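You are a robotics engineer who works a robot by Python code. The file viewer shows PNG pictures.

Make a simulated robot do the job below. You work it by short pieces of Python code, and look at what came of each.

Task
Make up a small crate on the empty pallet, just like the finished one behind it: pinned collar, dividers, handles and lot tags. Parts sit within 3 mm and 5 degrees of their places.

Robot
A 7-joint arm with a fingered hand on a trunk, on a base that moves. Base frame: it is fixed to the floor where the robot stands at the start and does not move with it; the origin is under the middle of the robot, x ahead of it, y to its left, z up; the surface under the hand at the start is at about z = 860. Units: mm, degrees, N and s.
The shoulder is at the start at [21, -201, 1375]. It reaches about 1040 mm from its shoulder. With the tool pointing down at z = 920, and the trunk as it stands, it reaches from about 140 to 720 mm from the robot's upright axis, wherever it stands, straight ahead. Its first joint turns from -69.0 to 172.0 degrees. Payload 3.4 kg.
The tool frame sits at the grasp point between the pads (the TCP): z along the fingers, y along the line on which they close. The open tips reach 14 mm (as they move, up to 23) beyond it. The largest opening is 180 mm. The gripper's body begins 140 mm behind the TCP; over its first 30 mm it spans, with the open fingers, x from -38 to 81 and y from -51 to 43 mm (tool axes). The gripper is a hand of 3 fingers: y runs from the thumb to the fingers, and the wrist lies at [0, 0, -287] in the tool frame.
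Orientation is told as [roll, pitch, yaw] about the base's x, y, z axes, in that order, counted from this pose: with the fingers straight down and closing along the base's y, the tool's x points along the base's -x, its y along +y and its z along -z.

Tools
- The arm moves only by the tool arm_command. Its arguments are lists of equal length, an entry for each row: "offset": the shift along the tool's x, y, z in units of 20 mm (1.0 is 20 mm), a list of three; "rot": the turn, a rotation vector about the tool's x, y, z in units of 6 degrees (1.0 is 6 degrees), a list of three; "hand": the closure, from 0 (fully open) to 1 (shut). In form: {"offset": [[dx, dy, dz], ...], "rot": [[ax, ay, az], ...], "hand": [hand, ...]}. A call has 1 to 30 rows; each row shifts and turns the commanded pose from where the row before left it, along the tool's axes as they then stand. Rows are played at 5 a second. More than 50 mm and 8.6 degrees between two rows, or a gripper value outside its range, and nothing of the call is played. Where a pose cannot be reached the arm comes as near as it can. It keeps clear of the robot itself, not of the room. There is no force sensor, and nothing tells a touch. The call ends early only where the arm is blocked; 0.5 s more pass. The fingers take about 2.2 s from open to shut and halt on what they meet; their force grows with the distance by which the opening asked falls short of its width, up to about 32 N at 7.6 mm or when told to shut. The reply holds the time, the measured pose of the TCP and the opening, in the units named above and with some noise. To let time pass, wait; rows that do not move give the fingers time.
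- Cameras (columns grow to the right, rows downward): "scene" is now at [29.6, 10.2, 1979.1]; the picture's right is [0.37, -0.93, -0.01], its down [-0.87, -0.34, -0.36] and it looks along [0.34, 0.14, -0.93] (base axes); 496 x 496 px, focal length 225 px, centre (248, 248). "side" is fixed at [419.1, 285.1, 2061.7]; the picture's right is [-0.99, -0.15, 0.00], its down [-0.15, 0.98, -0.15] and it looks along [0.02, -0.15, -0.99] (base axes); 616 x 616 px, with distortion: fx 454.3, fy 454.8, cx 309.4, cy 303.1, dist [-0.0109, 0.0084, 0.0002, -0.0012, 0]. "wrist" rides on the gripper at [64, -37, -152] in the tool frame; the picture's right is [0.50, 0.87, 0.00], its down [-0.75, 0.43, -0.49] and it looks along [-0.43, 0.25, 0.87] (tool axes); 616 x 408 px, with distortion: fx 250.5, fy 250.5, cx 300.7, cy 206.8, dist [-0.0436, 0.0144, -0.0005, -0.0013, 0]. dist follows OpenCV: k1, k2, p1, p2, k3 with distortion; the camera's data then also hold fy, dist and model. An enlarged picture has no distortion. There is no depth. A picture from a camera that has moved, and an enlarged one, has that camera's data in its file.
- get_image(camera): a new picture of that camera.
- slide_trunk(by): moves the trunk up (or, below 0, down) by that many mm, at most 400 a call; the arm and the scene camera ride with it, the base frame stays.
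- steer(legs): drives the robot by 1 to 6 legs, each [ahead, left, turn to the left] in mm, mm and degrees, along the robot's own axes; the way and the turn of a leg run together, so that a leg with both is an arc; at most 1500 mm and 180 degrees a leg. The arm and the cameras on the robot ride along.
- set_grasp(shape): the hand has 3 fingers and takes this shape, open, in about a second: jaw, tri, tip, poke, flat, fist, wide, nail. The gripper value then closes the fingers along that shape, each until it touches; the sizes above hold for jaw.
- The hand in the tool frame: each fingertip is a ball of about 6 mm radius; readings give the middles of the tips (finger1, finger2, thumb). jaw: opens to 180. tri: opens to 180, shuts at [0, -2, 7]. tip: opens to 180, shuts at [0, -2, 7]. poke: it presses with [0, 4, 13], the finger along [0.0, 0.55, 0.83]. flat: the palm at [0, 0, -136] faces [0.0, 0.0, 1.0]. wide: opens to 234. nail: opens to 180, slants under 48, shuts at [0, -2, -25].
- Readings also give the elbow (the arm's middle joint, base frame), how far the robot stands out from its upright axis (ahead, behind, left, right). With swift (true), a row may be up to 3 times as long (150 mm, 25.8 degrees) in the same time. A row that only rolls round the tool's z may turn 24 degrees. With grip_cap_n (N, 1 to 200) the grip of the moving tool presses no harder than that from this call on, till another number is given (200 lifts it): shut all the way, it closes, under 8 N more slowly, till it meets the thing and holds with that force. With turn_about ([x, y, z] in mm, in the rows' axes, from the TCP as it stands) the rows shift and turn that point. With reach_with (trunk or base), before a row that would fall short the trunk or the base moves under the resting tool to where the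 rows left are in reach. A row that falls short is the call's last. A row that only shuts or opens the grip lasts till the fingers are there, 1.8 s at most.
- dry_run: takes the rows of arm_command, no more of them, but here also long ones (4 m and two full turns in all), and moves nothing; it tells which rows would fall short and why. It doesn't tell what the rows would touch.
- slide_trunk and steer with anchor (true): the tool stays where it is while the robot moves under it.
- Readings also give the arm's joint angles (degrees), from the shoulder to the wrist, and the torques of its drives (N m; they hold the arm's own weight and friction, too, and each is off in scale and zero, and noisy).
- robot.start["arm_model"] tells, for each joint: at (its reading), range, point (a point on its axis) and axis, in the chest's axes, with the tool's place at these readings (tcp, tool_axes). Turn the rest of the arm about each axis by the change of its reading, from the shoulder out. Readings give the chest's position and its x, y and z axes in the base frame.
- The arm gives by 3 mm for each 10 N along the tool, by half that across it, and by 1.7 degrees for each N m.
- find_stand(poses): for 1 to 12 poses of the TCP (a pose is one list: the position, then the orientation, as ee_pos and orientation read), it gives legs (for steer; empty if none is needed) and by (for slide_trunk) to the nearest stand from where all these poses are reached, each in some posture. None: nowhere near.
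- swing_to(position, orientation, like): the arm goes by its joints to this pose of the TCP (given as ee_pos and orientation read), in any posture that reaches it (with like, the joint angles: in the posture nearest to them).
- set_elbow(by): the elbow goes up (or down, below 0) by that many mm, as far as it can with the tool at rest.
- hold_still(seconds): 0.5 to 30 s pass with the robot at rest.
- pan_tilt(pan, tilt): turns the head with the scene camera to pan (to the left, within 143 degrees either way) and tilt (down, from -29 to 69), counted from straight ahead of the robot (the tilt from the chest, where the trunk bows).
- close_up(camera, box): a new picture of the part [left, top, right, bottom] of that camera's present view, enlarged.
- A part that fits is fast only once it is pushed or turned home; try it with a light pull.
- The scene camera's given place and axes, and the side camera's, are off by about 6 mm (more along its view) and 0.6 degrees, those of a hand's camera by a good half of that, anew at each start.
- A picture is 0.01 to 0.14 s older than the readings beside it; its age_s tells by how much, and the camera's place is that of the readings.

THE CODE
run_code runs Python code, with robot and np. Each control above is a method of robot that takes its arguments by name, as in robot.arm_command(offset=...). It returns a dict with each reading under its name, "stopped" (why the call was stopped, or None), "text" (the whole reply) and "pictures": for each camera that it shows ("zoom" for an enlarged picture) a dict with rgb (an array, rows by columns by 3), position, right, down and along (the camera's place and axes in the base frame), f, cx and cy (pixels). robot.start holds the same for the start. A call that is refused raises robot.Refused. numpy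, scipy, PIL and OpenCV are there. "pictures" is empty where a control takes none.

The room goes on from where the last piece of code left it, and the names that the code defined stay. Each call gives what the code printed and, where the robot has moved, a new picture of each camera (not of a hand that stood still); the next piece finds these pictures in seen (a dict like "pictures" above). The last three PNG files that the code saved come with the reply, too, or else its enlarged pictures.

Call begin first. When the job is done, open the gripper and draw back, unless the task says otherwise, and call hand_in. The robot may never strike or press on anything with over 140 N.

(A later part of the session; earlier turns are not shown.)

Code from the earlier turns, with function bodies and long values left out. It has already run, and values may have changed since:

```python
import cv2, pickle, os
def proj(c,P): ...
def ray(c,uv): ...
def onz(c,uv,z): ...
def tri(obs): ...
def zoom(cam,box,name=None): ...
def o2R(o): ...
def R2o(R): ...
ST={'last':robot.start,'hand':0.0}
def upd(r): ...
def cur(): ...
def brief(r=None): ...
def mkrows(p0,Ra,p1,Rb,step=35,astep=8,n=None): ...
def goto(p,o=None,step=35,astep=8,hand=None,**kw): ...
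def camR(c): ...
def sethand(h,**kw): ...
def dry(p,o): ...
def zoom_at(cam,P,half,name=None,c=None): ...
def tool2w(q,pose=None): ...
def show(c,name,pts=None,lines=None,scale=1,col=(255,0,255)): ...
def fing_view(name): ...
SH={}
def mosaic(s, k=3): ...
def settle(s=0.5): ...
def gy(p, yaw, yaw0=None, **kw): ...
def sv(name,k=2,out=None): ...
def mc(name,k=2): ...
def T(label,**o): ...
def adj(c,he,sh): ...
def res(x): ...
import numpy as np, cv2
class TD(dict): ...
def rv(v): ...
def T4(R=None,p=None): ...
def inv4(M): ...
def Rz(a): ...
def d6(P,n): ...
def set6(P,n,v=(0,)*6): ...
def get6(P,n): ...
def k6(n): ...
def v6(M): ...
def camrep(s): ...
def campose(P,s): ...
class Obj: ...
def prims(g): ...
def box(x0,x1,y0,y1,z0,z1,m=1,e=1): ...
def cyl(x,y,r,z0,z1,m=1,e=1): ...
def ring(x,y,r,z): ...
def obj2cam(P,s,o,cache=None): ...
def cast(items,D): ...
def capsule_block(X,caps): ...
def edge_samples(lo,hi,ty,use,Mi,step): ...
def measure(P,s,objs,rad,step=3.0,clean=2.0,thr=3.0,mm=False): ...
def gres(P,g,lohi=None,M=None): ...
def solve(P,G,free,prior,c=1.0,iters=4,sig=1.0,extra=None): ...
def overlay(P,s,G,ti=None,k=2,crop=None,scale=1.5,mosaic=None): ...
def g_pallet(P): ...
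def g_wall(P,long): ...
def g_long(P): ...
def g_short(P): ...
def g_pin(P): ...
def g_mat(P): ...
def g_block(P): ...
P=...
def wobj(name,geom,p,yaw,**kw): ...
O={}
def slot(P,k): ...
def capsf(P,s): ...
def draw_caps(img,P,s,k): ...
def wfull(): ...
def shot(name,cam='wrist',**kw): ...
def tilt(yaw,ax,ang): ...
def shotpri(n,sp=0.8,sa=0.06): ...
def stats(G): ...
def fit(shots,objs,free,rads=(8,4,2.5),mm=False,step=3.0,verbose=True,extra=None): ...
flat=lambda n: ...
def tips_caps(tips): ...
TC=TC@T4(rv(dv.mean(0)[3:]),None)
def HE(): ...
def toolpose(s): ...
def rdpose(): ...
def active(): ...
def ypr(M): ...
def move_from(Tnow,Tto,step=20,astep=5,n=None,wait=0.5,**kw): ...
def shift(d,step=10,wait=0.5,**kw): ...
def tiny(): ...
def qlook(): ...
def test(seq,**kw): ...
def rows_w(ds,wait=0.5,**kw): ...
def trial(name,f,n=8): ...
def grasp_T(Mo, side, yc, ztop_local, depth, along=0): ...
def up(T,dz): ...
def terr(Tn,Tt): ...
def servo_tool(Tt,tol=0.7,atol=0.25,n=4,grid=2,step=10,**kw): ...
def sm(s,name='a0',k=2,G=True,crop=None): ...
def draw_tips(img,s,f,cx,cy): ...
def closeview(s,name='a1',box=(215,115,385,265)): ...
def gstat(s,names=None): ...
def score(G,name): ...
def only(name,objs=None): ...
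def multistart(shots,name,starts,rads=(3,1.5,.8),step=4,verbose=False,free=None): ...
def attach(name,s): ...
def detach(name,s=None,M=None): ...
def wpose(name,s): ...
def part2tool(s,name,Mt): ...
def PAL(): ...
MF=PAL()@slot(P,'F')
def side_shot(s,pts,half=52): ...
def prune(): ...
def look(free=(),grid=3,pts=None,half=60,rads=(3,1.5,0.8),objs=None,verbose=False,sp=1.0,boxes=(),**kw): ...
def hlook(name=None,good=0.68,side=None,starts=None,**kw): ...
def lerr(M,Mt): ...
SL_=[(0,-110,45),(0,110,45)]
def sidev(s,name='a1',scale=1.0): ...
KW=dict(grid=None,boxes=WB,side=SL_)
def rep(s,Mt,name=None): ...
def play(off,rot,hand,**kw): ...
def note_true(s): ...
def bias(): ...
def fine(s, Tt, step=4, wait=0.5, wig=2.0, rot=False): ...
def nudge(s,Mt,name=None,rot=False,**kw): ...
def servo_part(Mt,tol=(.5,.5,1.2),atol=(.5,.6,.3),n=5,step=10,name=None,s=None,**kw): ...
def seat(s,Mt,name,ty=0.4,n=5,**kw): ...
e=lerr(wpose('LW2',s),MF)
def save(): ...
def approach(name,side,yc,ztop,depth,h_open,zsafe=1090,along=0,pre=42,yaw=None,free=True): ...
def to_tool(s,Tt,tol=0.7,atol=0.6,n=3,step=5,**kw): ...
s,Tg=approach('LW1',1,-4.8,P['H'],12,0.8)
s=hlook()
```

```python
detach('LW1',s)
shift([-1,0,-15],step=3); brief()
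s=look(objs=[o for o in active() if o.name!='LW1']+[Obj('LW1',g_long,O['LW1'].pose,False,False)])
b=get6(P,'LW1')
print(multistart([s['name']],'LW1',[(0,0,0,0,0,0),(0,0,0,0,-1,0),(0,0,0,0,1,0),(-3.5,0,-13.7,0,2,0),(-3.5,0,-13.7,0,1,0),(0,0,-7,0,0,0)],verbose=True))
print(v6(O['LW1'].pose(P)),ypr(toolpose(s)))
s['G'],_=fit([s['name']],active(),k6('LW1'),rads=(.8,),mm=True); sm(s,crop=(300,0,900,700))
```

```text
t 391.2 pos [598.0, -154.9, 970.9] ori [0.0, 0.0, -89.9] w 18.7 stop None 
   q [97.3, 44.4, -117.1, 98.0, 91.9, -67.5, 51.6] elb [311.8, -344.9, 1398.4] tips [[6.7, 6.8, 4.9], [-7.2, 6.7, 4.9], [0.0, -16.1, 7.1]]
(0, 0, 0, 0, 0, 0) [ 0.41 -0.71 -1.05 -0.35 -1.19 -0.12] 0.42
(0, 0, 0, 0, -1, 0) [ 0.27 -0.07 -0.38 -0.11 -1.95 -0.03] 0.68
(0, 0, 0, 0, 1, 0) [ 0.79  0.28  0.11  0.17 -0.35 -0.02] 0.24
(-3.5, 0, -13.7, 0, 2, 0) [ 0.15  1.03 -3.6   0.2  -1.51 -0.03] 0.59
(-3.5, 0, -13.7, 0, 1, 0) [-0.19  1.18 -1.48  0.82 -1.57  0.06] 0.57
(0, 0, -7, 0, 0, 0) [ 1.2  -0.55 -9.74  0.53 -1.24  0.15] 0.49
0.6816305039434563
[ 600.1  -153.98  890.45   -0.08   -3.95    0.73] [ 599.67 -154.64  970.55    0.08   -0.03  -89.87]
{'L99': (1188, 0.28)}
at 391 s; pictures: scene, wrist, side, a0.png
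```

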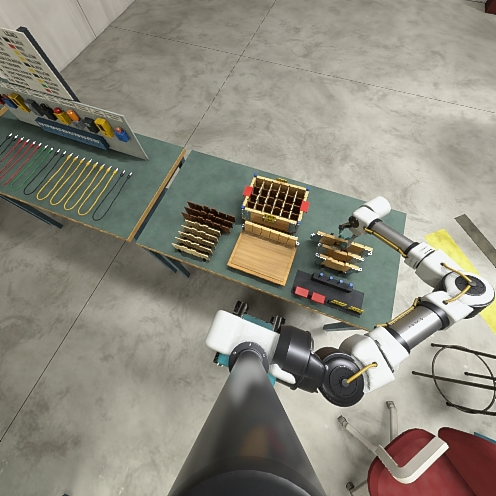

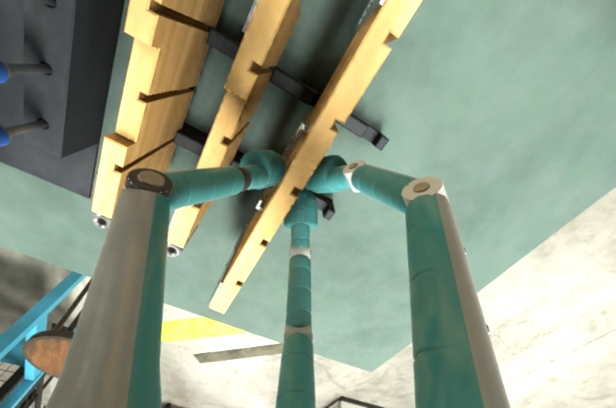

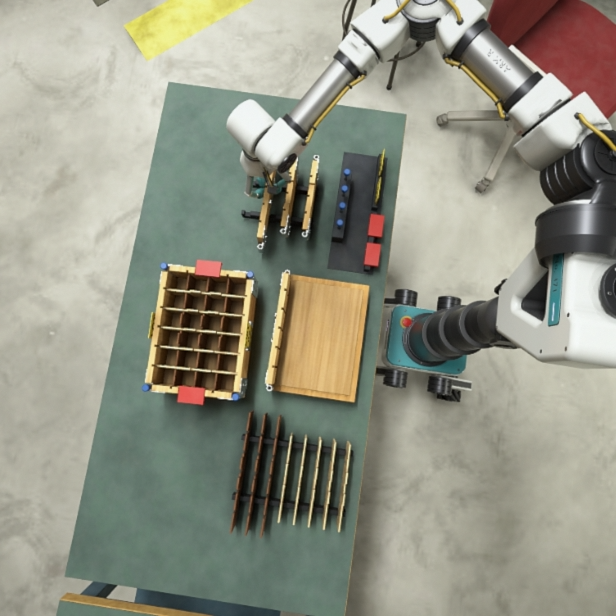

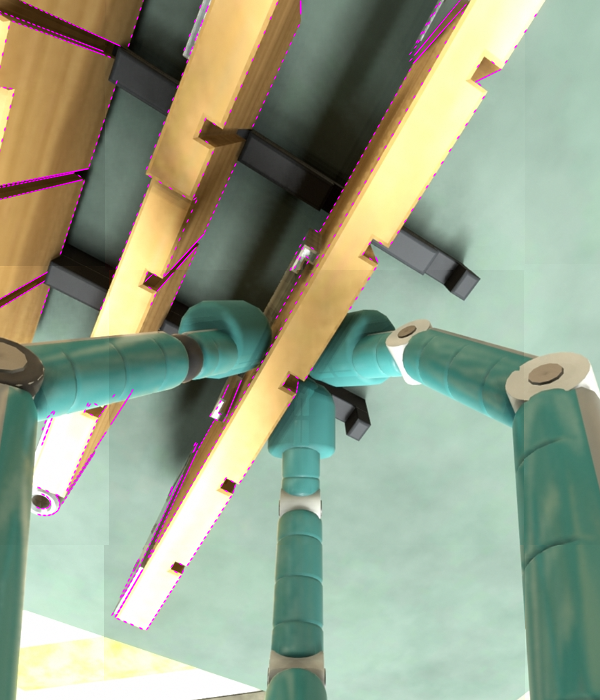

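```python
shift([5,0,-3],step=2)
P['LW1.b']+=3.8
s=hlook('LW1'); print(s['sc'],v6(O['LW1'].pose(P)),ypr(toolpose(s)))
sethand(1.0); settle(.5); brief()
s=hlook('LW1'); print(s['sc'],v6(O['LW1'].pose(P))); attach('LW1',s)
shift([0,0,8],step=4); brief()
s=hlook(); print(s['sc'],v6(wpose('LW1',s)),get6(P,'LW1'))
settle(1.5); s=hlook(); print(s['sc'],v6(wpose('LW1',s)),get6(P,'LW1')); brief()
sm(s,crop=(300,0,900,700))
```

```text
0.7033923861180559 [ 599.85 -153.92  890.92   -0.01   -0.5     0.77] [ 604.14 -153.96  969.05    0.11   -0.02  -89.86]
t 394.5 pos [604.0, -154.1, 968.5] ori [0.1, 0.0, -89.9] w 18.4 stop None 
   q [96.8, 43.9, -117.0, 97.0, 91.9, -67.4, 51.3] elb [316.8, -340.7, 1393.8] tips [[3.9, 7.2, 3.9], [-2.6, 7.3, 4.2], [0.1, -13.5, 4.9]]
0.7383684466793352 [ 600.29 -153.85  890.99   -0.01    0.41    0.29]
t 395.7 pos [603.7, -154.4, 972.7] ori [0.1, 0.0, -89.9] w 18.4 stop None 
   q [97.3, 44.2, -116.7, 97.4, 92.2, -68.0, 51.3] elb [315.6, -347.8, 1397.7] tips [[3.9, 7.2, 3.9], [-2.6, 7.3, 4.2], [0.1, -13.5, 4.9]]
0.720796356731419 [ 600.   -154.05  897.22    0.06    0.37    0.49] [ 0.05  0.08  0.    0.08 -0.03  0.18]
0.6918679242542337 [ 600.03 -154.    897.12    0.06    0.37    0.5 ] [ 0.06  0.07  0.02  0.08 -0.04  0.19]
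t 397.2 pos [603.7, -154.4, 972.5] ori [0.1, 0.0, -89.9] w 18.4 stop None 
   q [97.3, 44.2, -116.7, 97.4, 92.2, -68.0, 51.3] elb [312.7, -342.1, 1397.3] tips [[3.9, 7.2, 3.9], [-2.6, 7.3, 4.2], [0.1, -13.5, 4.9]]
at 397 s; pictures: scene, wrist, side, a0.png
```

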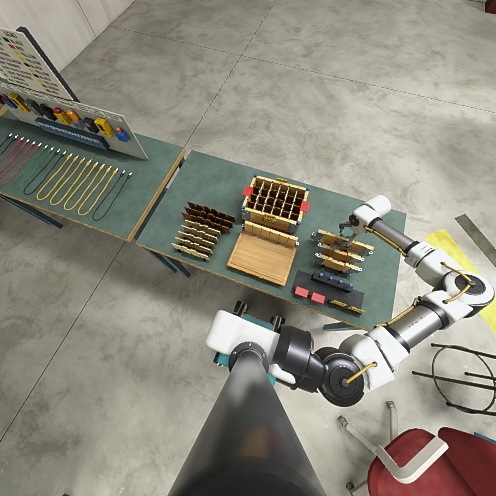

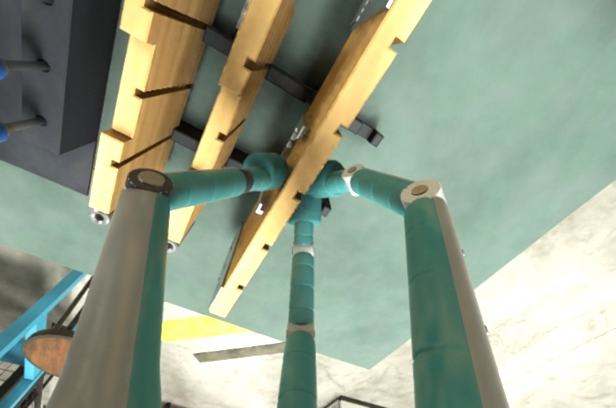

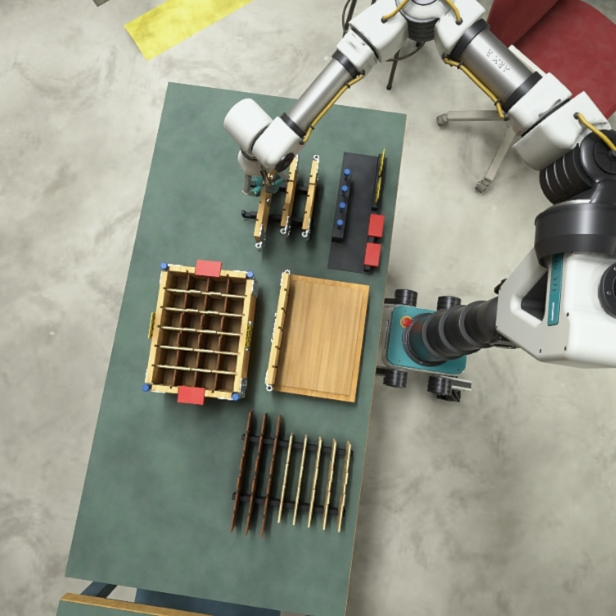

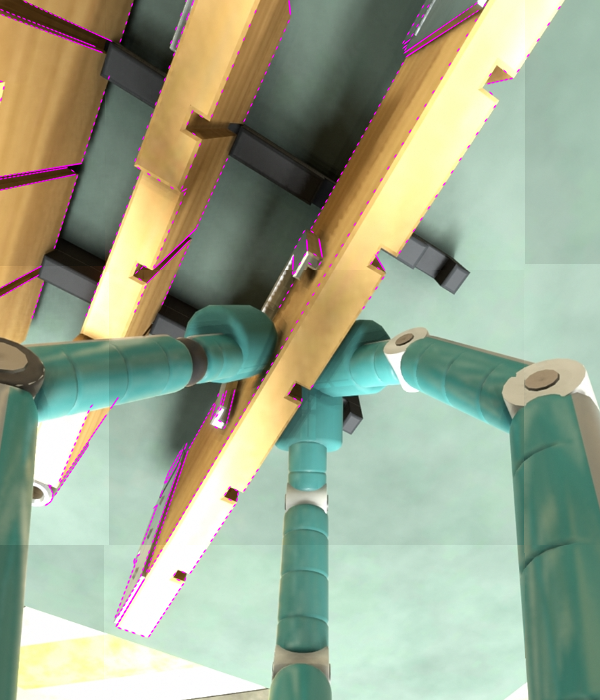

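```python
def carry(s,name,Mt,zsafe=1125,yaw=None,step=15,astep=5):
    Tt=part2tool(s,name,Mt); y=R2o(Tt[:3,:3])[2]
    if yaw is not None: y+=360*round((yaw-y)/360)
    shift([0,0,zsafe-cur()[0][2]],step=12,wait=0)
    gy([Tt[0,3],Tt[1,3],zsafe],y,step=step,astep=astep); settle(.8)
MN=PAL()@slot(P,'N')
carry(s,'LW1',MN@T4(None,[-2,0,0])); brief()
s=hlook(grid=2); rep(s,MN)
move_from(toolpose(s),part2tool(s,'LW1',MN@T4(None,[-2,0,22])),step=12)
WB=[(150,0,430,187),(170,180,380,340),(330,0,616,200),(380,130,616,290)]
KW=dict(grid=None,boxes=WB,side=SL_)
s=servo_part(MN@T4(None,[-2,0,20]),tol=(.8,.8,2),n=3,**KW)
sidev(s); sm(s,crop=(300,0,1232,700))
```

```text
t 408.7 pos [305.3, 191.0, 1121.9] ori [0.1, 0.0, -89.9] w 18.4 stop None 
   q [113.9, 12.3, -100.8, 135.3, 103.0, -70.3, 118.2] elb [372.1, -148.6, 1525.0] tips [[3.2, 6.7, 3.6], [-2.6, 7.3, 4.2], [0.1, -13.5, 4.9]]
  off [ -4.65  -0.51 139.28   0.29   0.32   0.12] sc 0.82 inhand [ 0.28  0.4   0.09  0.26 -0.09  0.29] tq [18.32, 2.44, 8.4, -2.7]
  off [-0.83 -0.73 -0.01 -0.21  0.04  0.07] sc 0.76
  off [ 0.04  0.87  1.36 -0.21  0.05  0.07] sc 0.74
  off [ 0.96 -0.11  0.47 -0.2   0.02  0.06] sc 0.75
at 415 s; pictures: scene, wrist, side, a1.png, a0.png
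```

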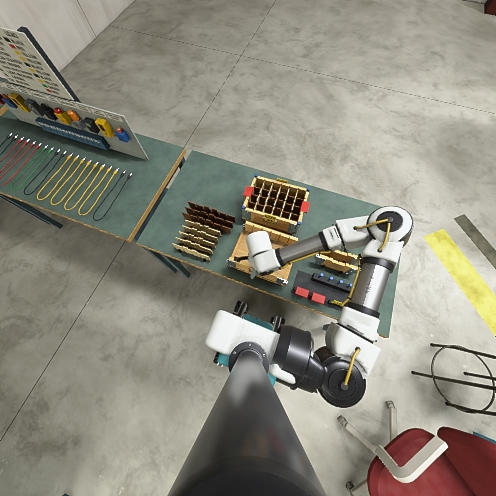

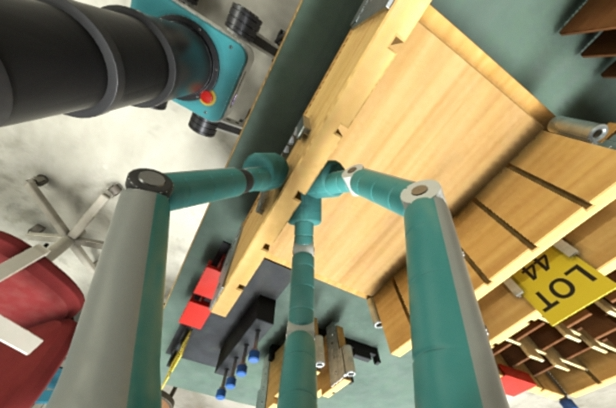

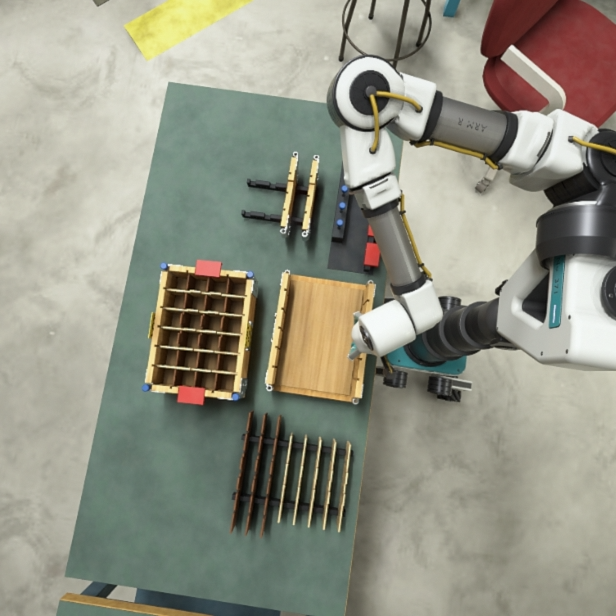

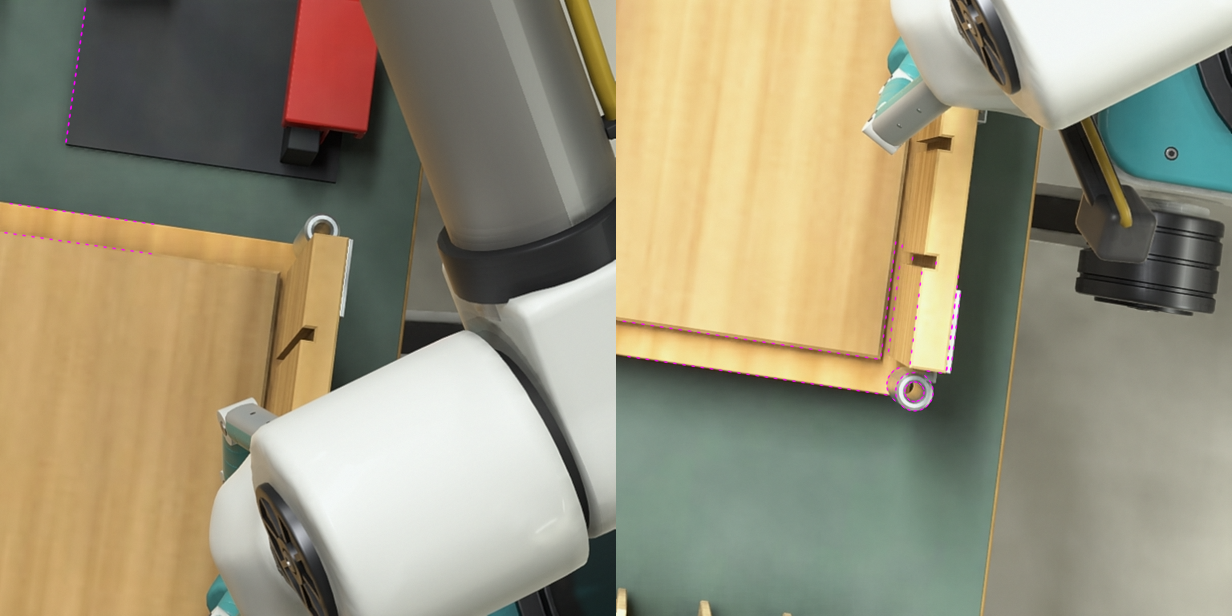

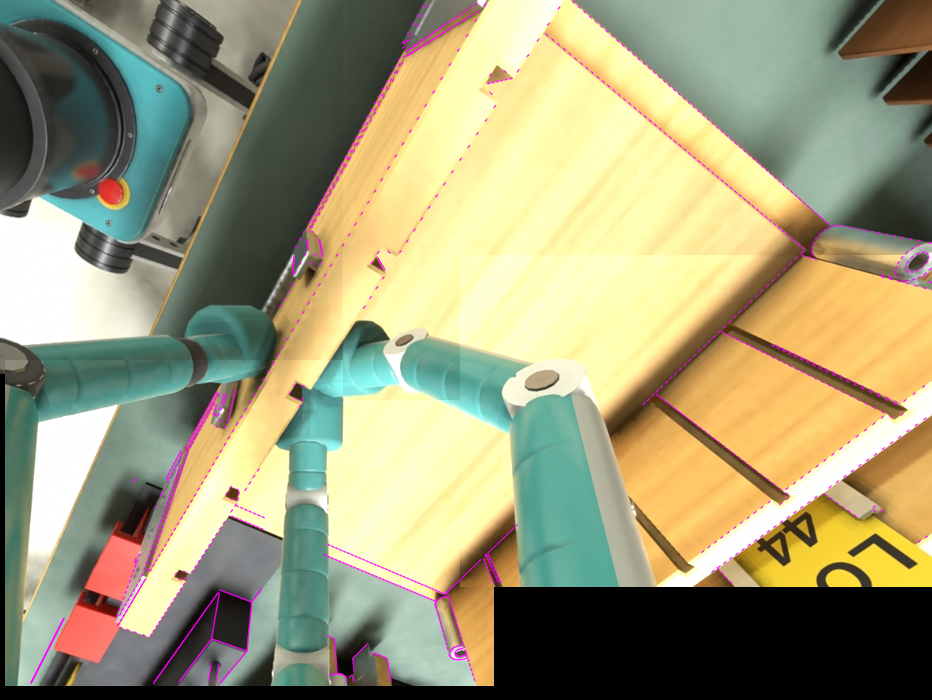

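```python
def capsf(P,s):
    if s['cam']=='wrist':
        M=inv4(TC@d6(P,'he_wrist')); caps=tips_caps(s['rd']['fingertips'])
    else:
        rd=s['rd']; Tt=T4(o2R(rd['orientation']),rd['ee_pos']); M=inv4(campose(P,s))
        w=lambda v:Tt[:3,:3]@np.array(v,float)+Tt[:3,3]
        caps=[(w(a),w(b),r+2) for a,b,r in tips_caps(rd['fingertips'])]
        el=np.array(rd['elbow']); sh=np.array(rd['chest position'])+np.array(rd['chest axes']).T@[17,-193,2]
        caps+=[(w([0,0,-160]),w([0,0,-290]),45),(w([0,0,-290]),w([0,0,-300]),58),(w([0,0,-287]),el,35),(el,sh,60),(w([30,-17,-170]),w([70,-40,-165]),20)]
    return [(M[:3,:3]@a+M[:3,3],M[:3,:3]@b+M[:3,3],r) for a,b,r in caps]
def finish_wall(s,name,Mt,**KW):
    nudge(s,Mt@T4(None,[-1.8,0,3.5])); s=hlook(**KW); rep(s,Mt)
    e=lerr(wpose(name,s),Mt)
    if e[2]>5.3 or s['sc']<.5: print('not down'); return s
    nudge(s,Mt@T4(None,[0,0,1.0]),wig=0); s=hlook(**KW); rep(s,Mt)
    s=seat(s,Mt,name,n=7,**KW)
    e=lerr(wpose(name,s),Mt)
    if abs(e[1])<0.55 and e[2]<0.7 and abs(e[0])<.8 and abs(e[4])<1.2:
        detach(name,s)
        sethand(0.86); sethand(0.76); settle(.5)
        s=hlook(name,**KW); print('released'); rep(s,Mt,name); save()
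    return s
s=finish_wall(s,'LW1',MN,**KW); sidev(s)
```

```text
off [-1.07  0.39  3.41 -0.18  0.01  0.07] sc 0.77 inhand [ 0.11  0.18 -0.3   0.12  0.07  0.3 ] tq [19.51, 2.27, 8.36, 0.86]
  off [ 0.16 -0.64  0.73 -0.09 -0.    0.06] sc 0.76 inhand [ 0.22  0.3  -0.35  0.21  0.01  0.27] tq [19.42, 2.1, 8.36, 0.82]
  off [ 0.13 -0.58  0.83 -0.08  0.    0.05] sc 0.75 inhand [ 0.21  0.33 -0.3   0.22  0.02  0.25] tq [19.67, 1.75, 8.5, 0.82]
  off [-0.12 -0.22  0.6  -0.02 -0.07  0.06] sc 0.74 inhand [ 0.27  0.35 -0.27  0.29 -0.03  0.27] tq [19.03, 1.1, 8.11, 0.99]
  off [-0.05  0.84  0.7  -0.02  0.08  0.06] sc 0.75 inhand [ 0.13  0.36 -0.26  0.26  0.09  0.26] tq [19.01, 2.32, 7.65, 0.94]
  off [ 0.31  0.72  0.78 -0.    0.24  0.07] sc 0.76 inhand [-0.1   0.43 -0.05  0.3   0.21  0.28] tq [18.11, 1.66, 6.62, 0.43]
  off [ 0.33  0.67  0.76 -0.04  0.46  0.07] sc 0.77 inhand [-0.3   0.38 -0.1   0.25  0.4   0.29] tq [18.02, 2.49, 6.09, 0.77]
  off [ 0.33  0.55  0.77 -0.01  0.07  0.08] sc 0.77 inhand [ 0.17  0.46 -0.11  0.27  0.06  0.3 ] tq [17.84, 2.33, 5.9, 1.25]
  off [ 0.28 -0.79  0.57 -0.03 -0.01  0.1 ] sc 0.75 inhand [ 0.23  0.46 -0.11  0.26  0.03  0.33] tq [17.75, 1.78, 6.27, 0.98]
at 425 s; pictures: scene, wrist, side, a1.png
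```

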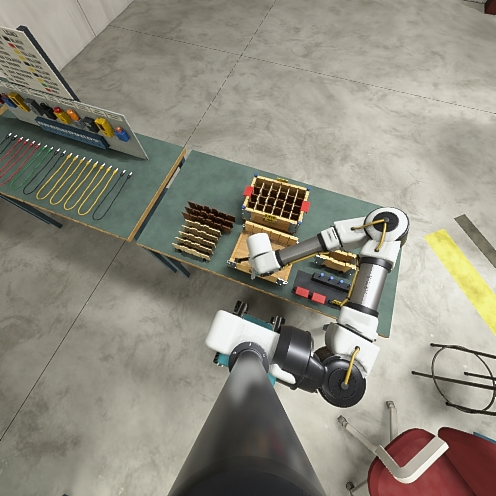

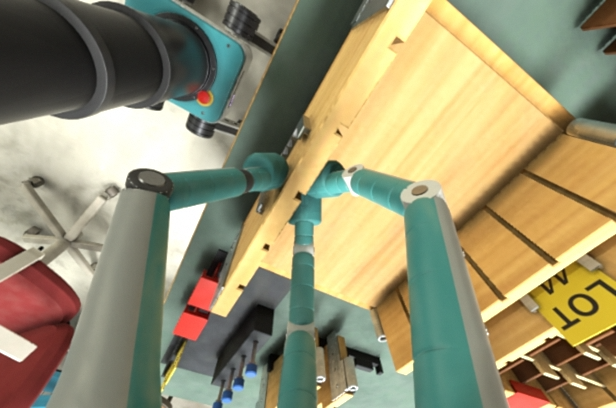

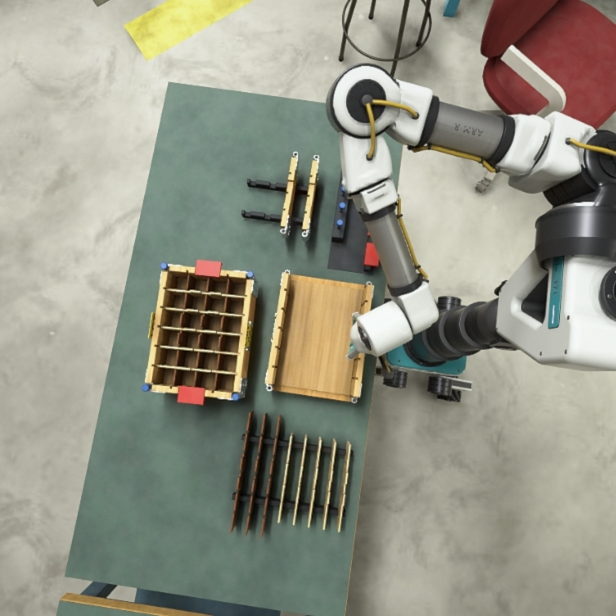

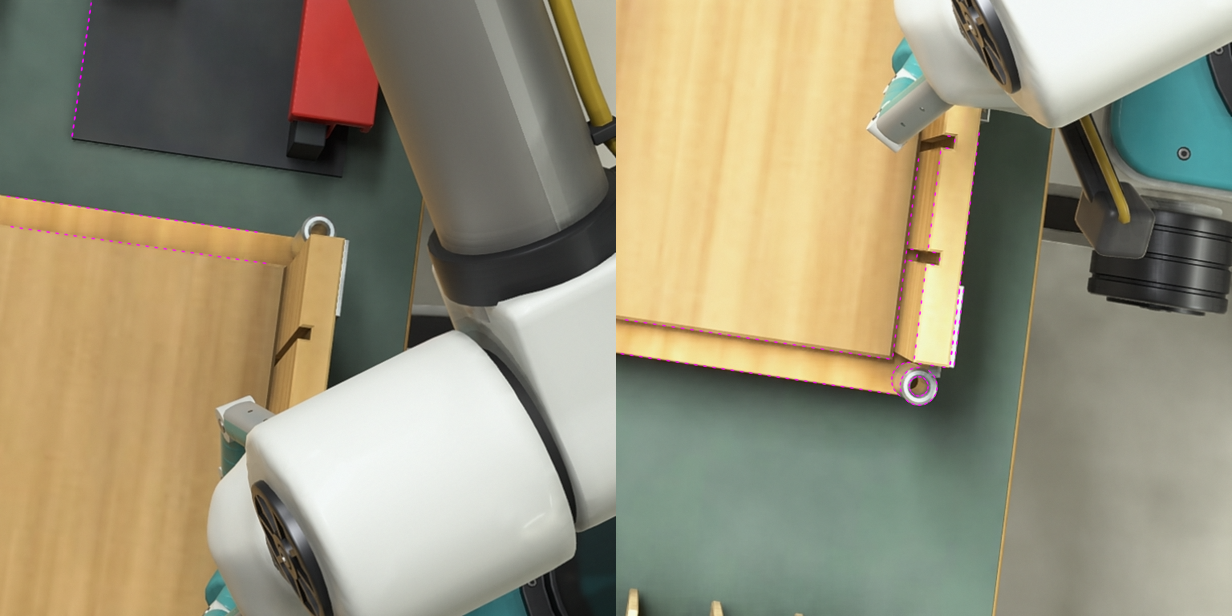

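```python
def seat(s,Mt,name,ty=0.35,n=5,y0=0,**kw):
    for i in range(n):
        e=lerr(wpose(name,s),Mt)
        if abs(e[1]-y0)<ty and e[2]<1.0 and -0.4<e[0]<0.7: break
        nudge(s,Mt@T4(None,[0.15,y0,0.5 if e[2]>0.9 else e[2]+.1]),wig=1.5 if i else 0); s=hlook(name,**kw); rep(s,Mt,name)
    return s
def release_wall(s,name,Mt,y0=0,**KW):
    e=lerr(wpose(name,s),Mt)
    if abs(e[1]-y0)<0.5 and e[2]<1.1 and abs(e[0])<.8 and abs(e[4])<1.2:
        detach(name,s)
        sethand(0.86); sethand(0.76); settle(.5)
        s=hlook(name,**KW); print('released'); rep(s,Mt,name); save()
    return s
shift([0,0,1.5],wait=.5); s=hlook(**KW); rep(s,MN)
s=seat(s,MN,'LW1',n=7,y0=-.15,**KW); s=release_wall(s,'LW1',MN,y0=-.15,**KW); sidev(s)
```

```text
off [ 0.06 -1.28 -0.56 -0.16 -0.01  0.17] sc 0.74 inhand [ 0.21  0.53 -0.13  0.32  0.04  0.36] tq [18.4, 2.42, 6.87, 1.07]
  off [ 0.13 -1.28 -0.54 -0.15 -0.06  0.17] sc 0.74 inhand [ 0.25  0.54 -0.1   0.32 -0.01  0.36] tq [18.59, 1.98, 7.03, 0.96]
  off [ 0.21 -0.82  0.23 -0.06  0.31  0.11] sc 0.76 inhand [-0.18  0.41 -0.1   0.25  0.33  0.31] tq [18.29, 2.33, 6.31, 0.48]
  off [ 0.41 -0.15  0.79  0.    0.59  0.01] sc 0.76 inhand [-0.45  0.37 -0.09  0.33  0.54  0.23] tq [19.06, 1.34, 8.22, -0.15]
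released
  off [ 0.47 -0.05  0.74  0.03  0.03 -0.01] sc 0.75 inhand [ 0.06  0.09 -0.05  0.02 -0.56 -0.02] tq [18.55, 2.11, 7.37, 0.66]
at 432 s; pictures: scene, wrist, side, a1.png
```

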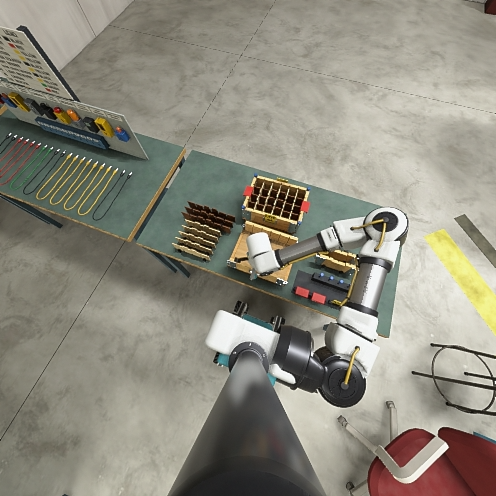

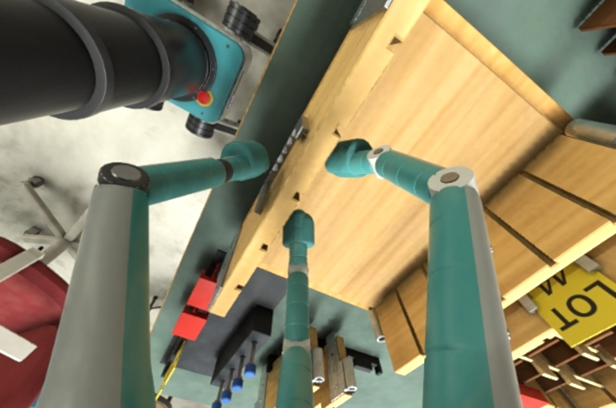

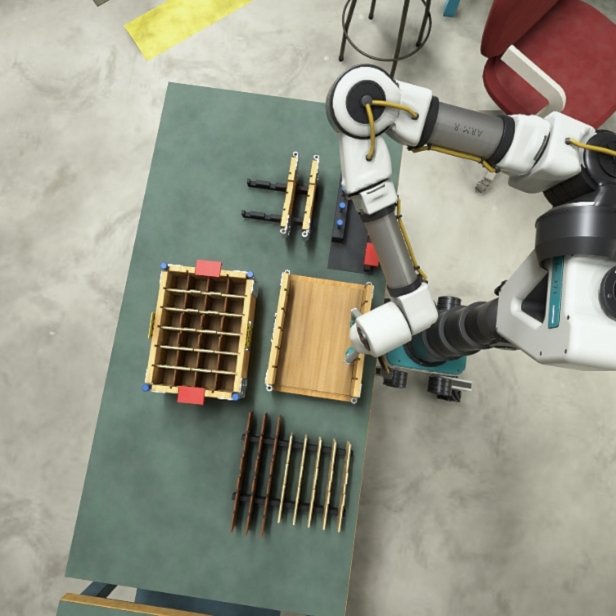

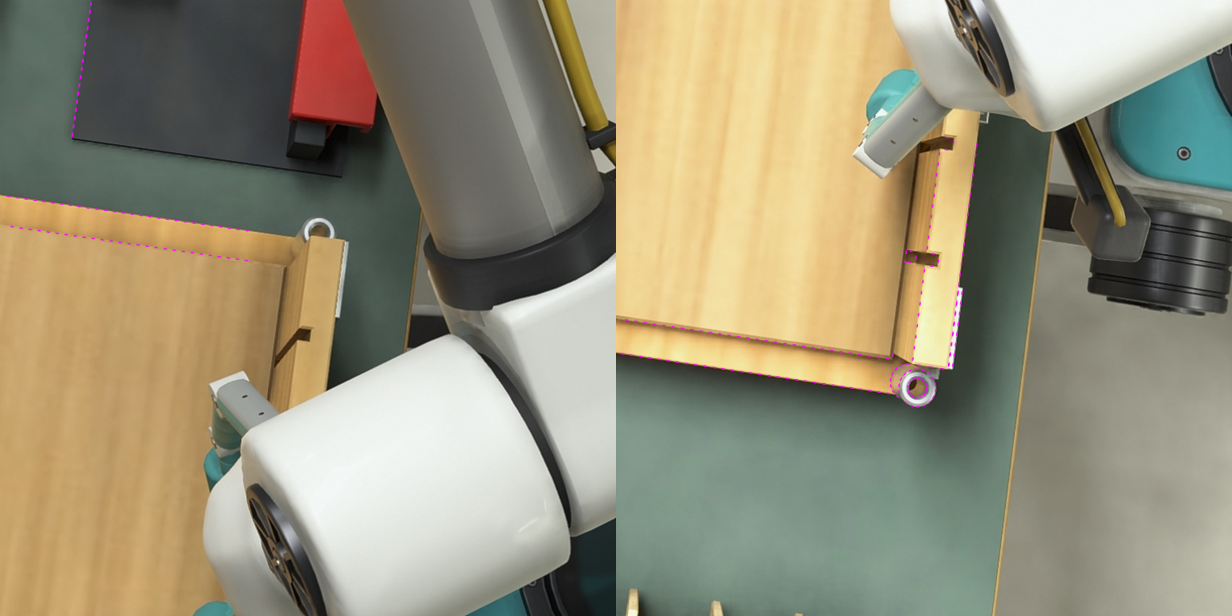

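```python
shift([0,0,100],step=12,wait=0); ST['hand']=0.0
vs=[]
for i,(p,y) in enumerate([([400,270,1110],-120),([400,195,1110],-30),([410,120,1110],60),([430,195,1110],130)]):
    gy(p,y,step=20,astep=6); settle(.8); n='q%d'%i; shot(n,grid=3); shotpri(n); vs.append(n)
    fit([n],active(),k6('S'+n),rads=(3,1.5),mm=True,verbose=False)
fr=sum([k6('S'+n) for n in vs],[])+k6('LW1')+k6('LW2')
G,sd=fit(vs,active(),fr,rads=(1.5,.8),mm=True)
print(lerr(O['LW1'].pose(P),MN),lerr(O['LW2'].pose(P),MF))
P0=dict(P)
G,sd=fit(vs,active(),fr+flat('pal')+['H','k1','hz2','hz0','hz1','PH'],rads=(1.5,.8),mm=True)
print(lerr(O['LW1'].pose(P),PAL()@slot(P,'N')),lerr(O['LW2'].pose(P),PAL()@slot(P,'F')),v6(PAL()),[P[k] for k in['H','k1','hz2','hz0','hz1','PH']])
for n in vs: print(get6(P,'S'+n))
SH['q0']['G']=G; sm(SH['q0'])
```

```text
{'q0': (3358, 0.26), 'q1': (3070, 0.23), 'q2': (2335, 0.2), 'q3': (2029, 0.19)}
[ 0.29 -0.19  0.15  0.01  0.06  0.01] [ 0.25  0.26  0.18 -0.03  0.05  0.03]
{'q0': (3283, 0.26), 'q1': (2936, 0.22), 'q2': (2270, 0.19), 'q3': (1924, 0.17)}
[-0.01 -0.11  0.23  0.01  0.07  0.04] [ 0.55  0.09  0.25 -0.03  0.04  0.05] [408.55 193.53 906.06   0.     0.     0.46] [np.float64(89.10750826607497), np.float64(42.65280859146627), np.float64(71.20590235419556), np.float64(33.994658639097125), np.float64(38.22032250683556), np.float64(5.786599923998262)]
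[ 0.21  0.34 -0.02 -0.01  0.08  0.05]
[-1.18 -0.06  1.12 -0.08  0.02  0.09]
[-1.   -0.52 -0.07 -0.06 -0.02 -0.  ]
[-0.18 -0.39 -0.37  0.   -0.08 -0.  ]
at 451 s; pictures: scene, wrist, side, a0.png
```

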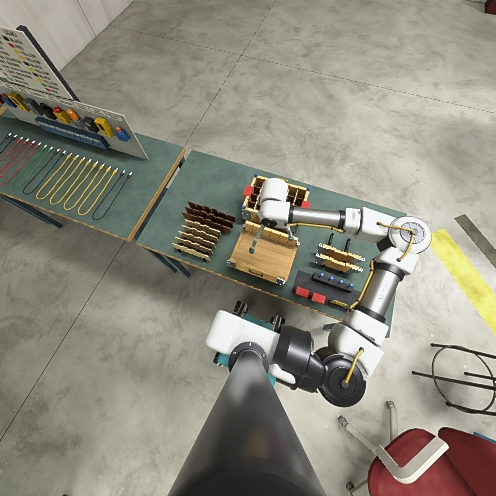

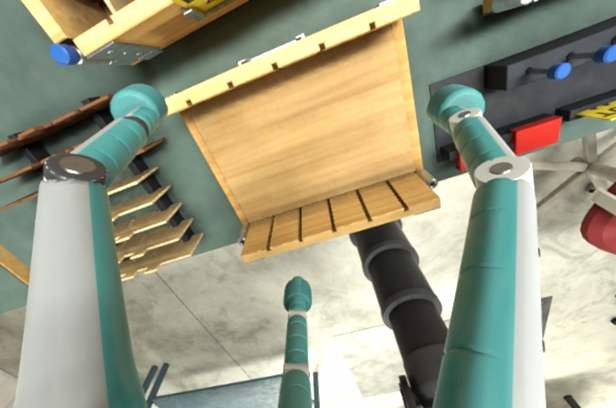

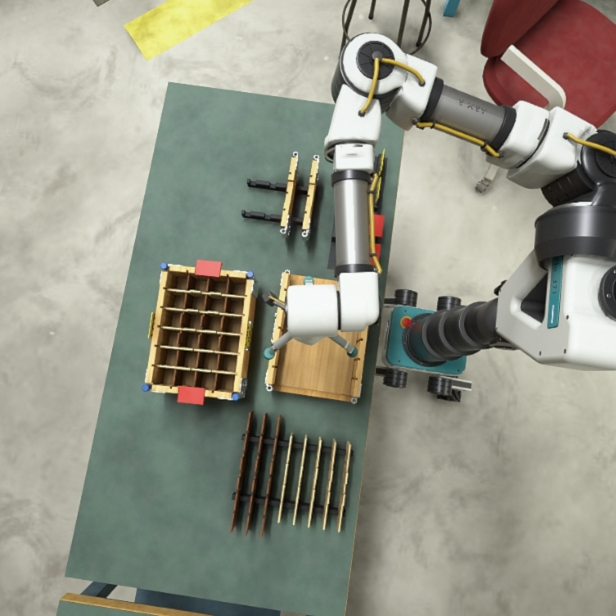

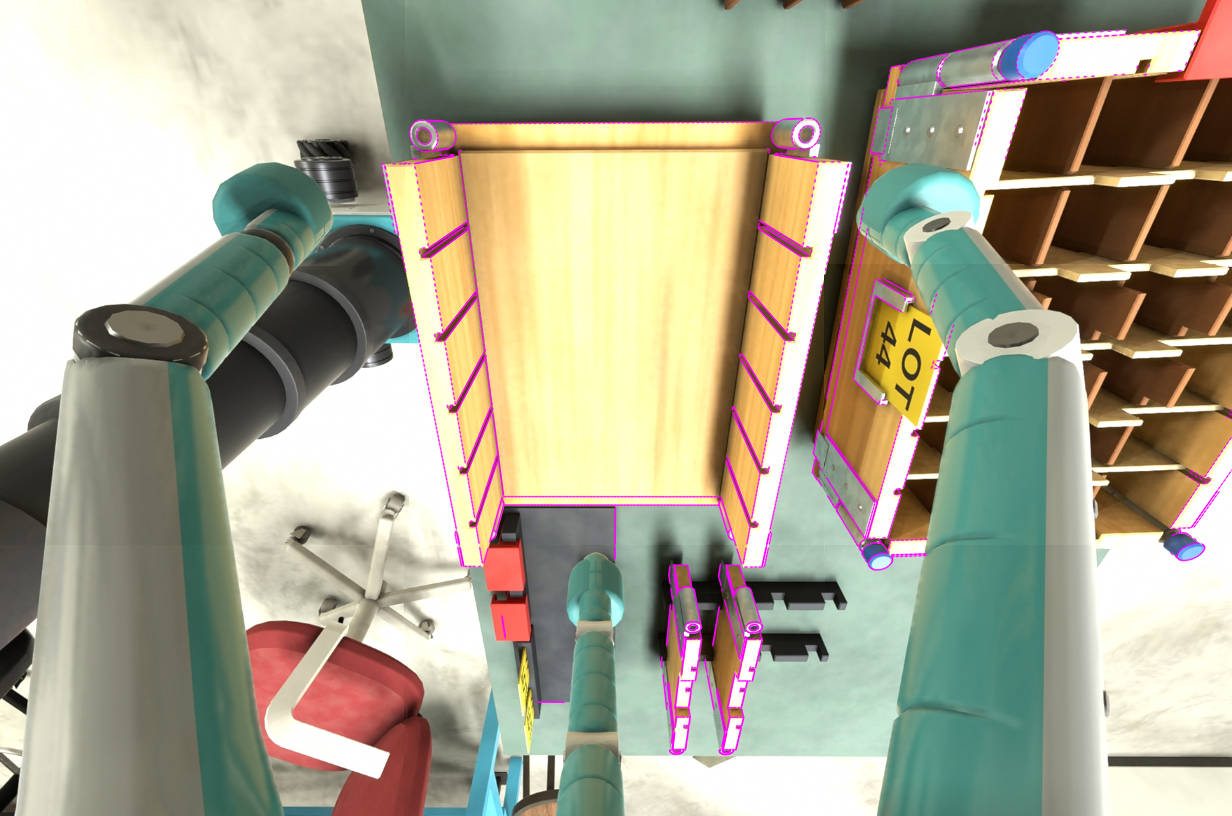

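```python
for k in ['H','k1','hz2','hz0','hz1']: P[k]=P0[k]
def COL():
    A=O['LW1'].pose(P)@inv4(slot(P,'N')); B=O['LW2'].pose(P)@inv4(slot(P,'F'))
    p=(A[:3,3]+B[:3,3])/2; p[2]=PAL()[2,3]
    return T4(Rz((v6(A)[5]+v6(B)[5])/2),p)
print(v6(COL()),v6(PAL()))
def pick_wall(name,side,ztop,depth,yaw=None):
    s,Tg=approach(name,side,-5.0,ztop,depth,0.8,zsafe=1110,pre=48,yaw=yaw)
    s=to_tool(s,up(Tg,42)@T4(None,[0,1.5,0]),tol=1.2)
    s=to_tool(s,Tg,tol=0.8)
    sethand(1.0); settle(.5); brief()
    s=hlook(name); print(s['sc'],v6(O[name].pose(P))); attach(name,s)
    shift([0,0,22],step=5)
    s=hlook(); print(s['sc'],v6(wpose(name,s)),get6(P,name)); brief()
    return s
s=pick_wall('SW2',-1,P['H']-P['nd'],9); sm(s,crop=(300,0,900,700))
```

```text
[408.27 193.41 906.06   0.     0.     0.5 ] [408.55 193.53 906.06   0.     0.     0.46]
  above [-1.76  3.78 -0.7   0.16  0.07  0.09] sc 0.88 [ 541.2  -155.4   876.43    0.02    0.04    0.47]
  tool err [-0.52 -1.03 -0.52  0.21  0.08  0.08]
  tool err [-0.47 -1.99 -0.68  0.17  0.08  0.09]
  tool err [0.43 0.48 0.   0.16 0.08 0.1 ]
t 465.2 pos [535.1, -155.5, 945.3] ori [0.1, 0.0, 90.4] w 12.7 stop None 
   q [87.3, 53.2, -107.8, 110.6, 80.7, -72.1, -121.4] elb [275.0, -387.4, 1348.9] tips [[4.0, 3.4, 6.4], [-2.2, 2.9, 6.0], [0.0, -14.6, 4.9]]
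0.808105251881559 [ 541.16 -155.88  876.81   -0.04    2.23    0.91]
0.8098622361246967 [ 540.54 -156.34  897.87   -0.21    2.02    0.87] [ 0.06 -0.13  0.1  -0.15 -0.19 -0.04]
t 467.2 pos [533.9, -156.1, 966.4] ori [0.0, 0.0, 90.4] w 12.9 stop None 
   q [88.9, 54.0, -106.6, 111.9, 82.2, -74.2, -121.5] elb [273.3, -389.3, 1359.8] tips [[5.0, 3.4, 5.4], [-2.2, 2.9, 6.0], [0.1, -13.9, 4.8]]
at 467 s; pictures: scene, wrist, side, a0.png
```

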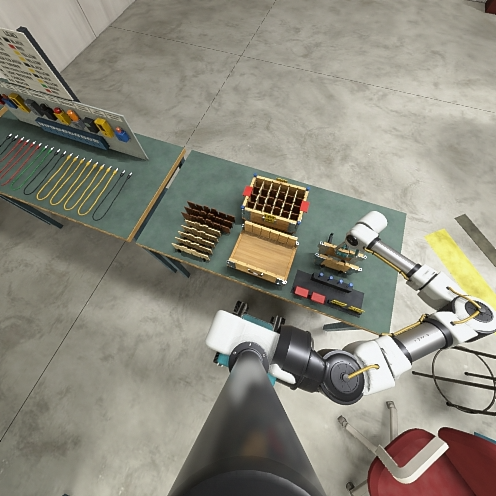

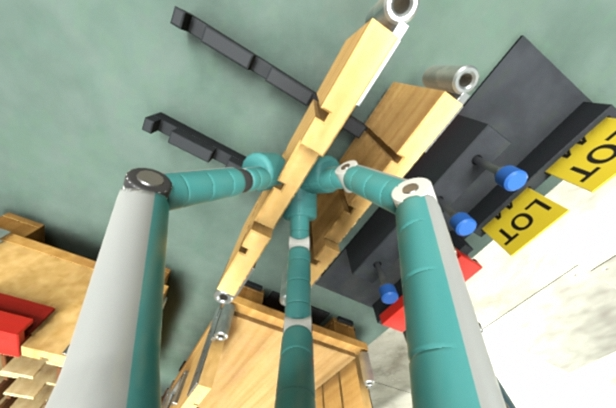

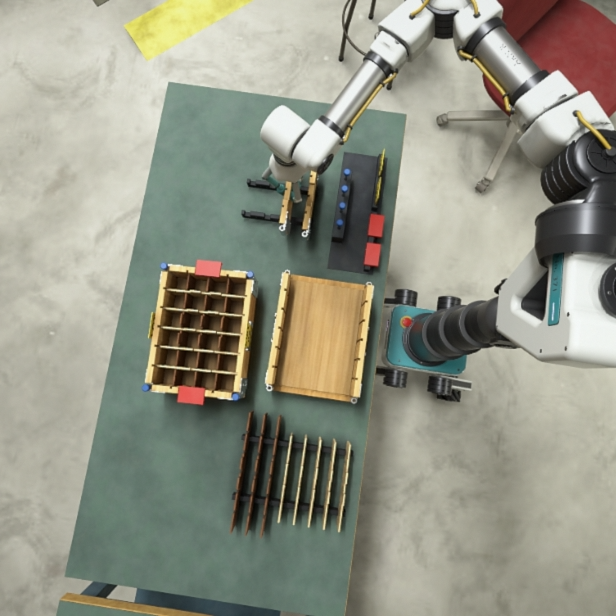

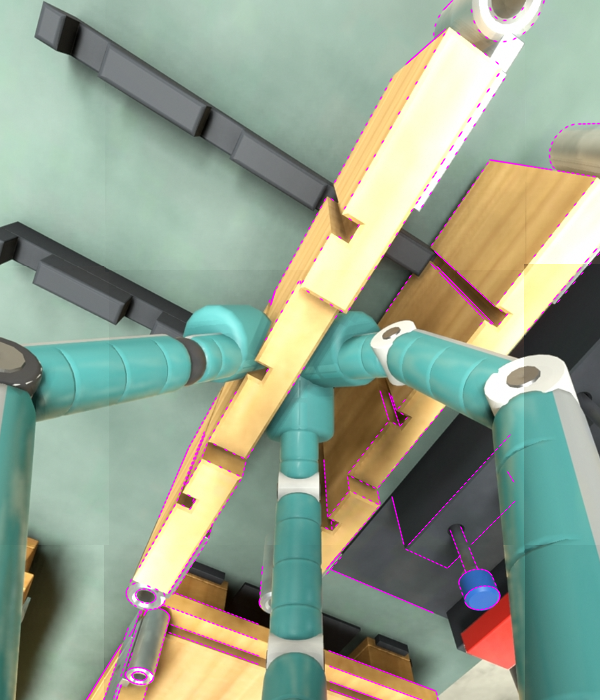

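```python
ML=COL()@slot(P,'L')
carry(s,'SW2',ML@T4(None,[-2,0,0]),yaw=0); brief()
s=hlook(grid=2); rep(s,ML)
move_from(toolpose(s),part2tool(s,'SW2',ML@T4(None,[-2,0,70])),step=12)
WB=[(150,0,430,187),(170,180,380,340),(330,0,616,200),(0,0,300,200),(0,180,250,346)]
KW=dict(grid=None,boxes=WB,side=[(0,-80,45),(0,80,45)])
s=servo_part(ML@T4(None,[-2,0,60]),tol=(1,1,2.5),n=3,**KW)
sidev(s); sm(s,crop=(0,0,1232,700))
```

```text
t 479.9 pos [404.7, 346.0, 1122.8] ori [-0.1, -0.2, 0.4] w 13.0 stop None 
   q [105.2, -7.3, -96.1, 98.5, 103.4, -80.3, 13.1] elb [384.8, -19.5, 1462.0] tips [[5.0, 3.4, 5.4], [-2.2, 2.9, 6.0], [0.1, -13.9, 4.8]]
  off [ -4.5   -1.69 147.92   0.17   1.98   0.38] sc 0.83 inhand [-0.01 -0.05  0.17 -0.14 -0.22 -0.12] tq [21.46, 4.01, 9.98, -2.22]
  off [-0.2  -0.36 10.6   0.1   0.2  -0.02] sc 0.72
  off [-0.82  0.71 -0.27  0.08  0.19 -0.  ] sc 0.71
at 483 s; pictures: scene, wrist, side, a1.png, a0.png
```

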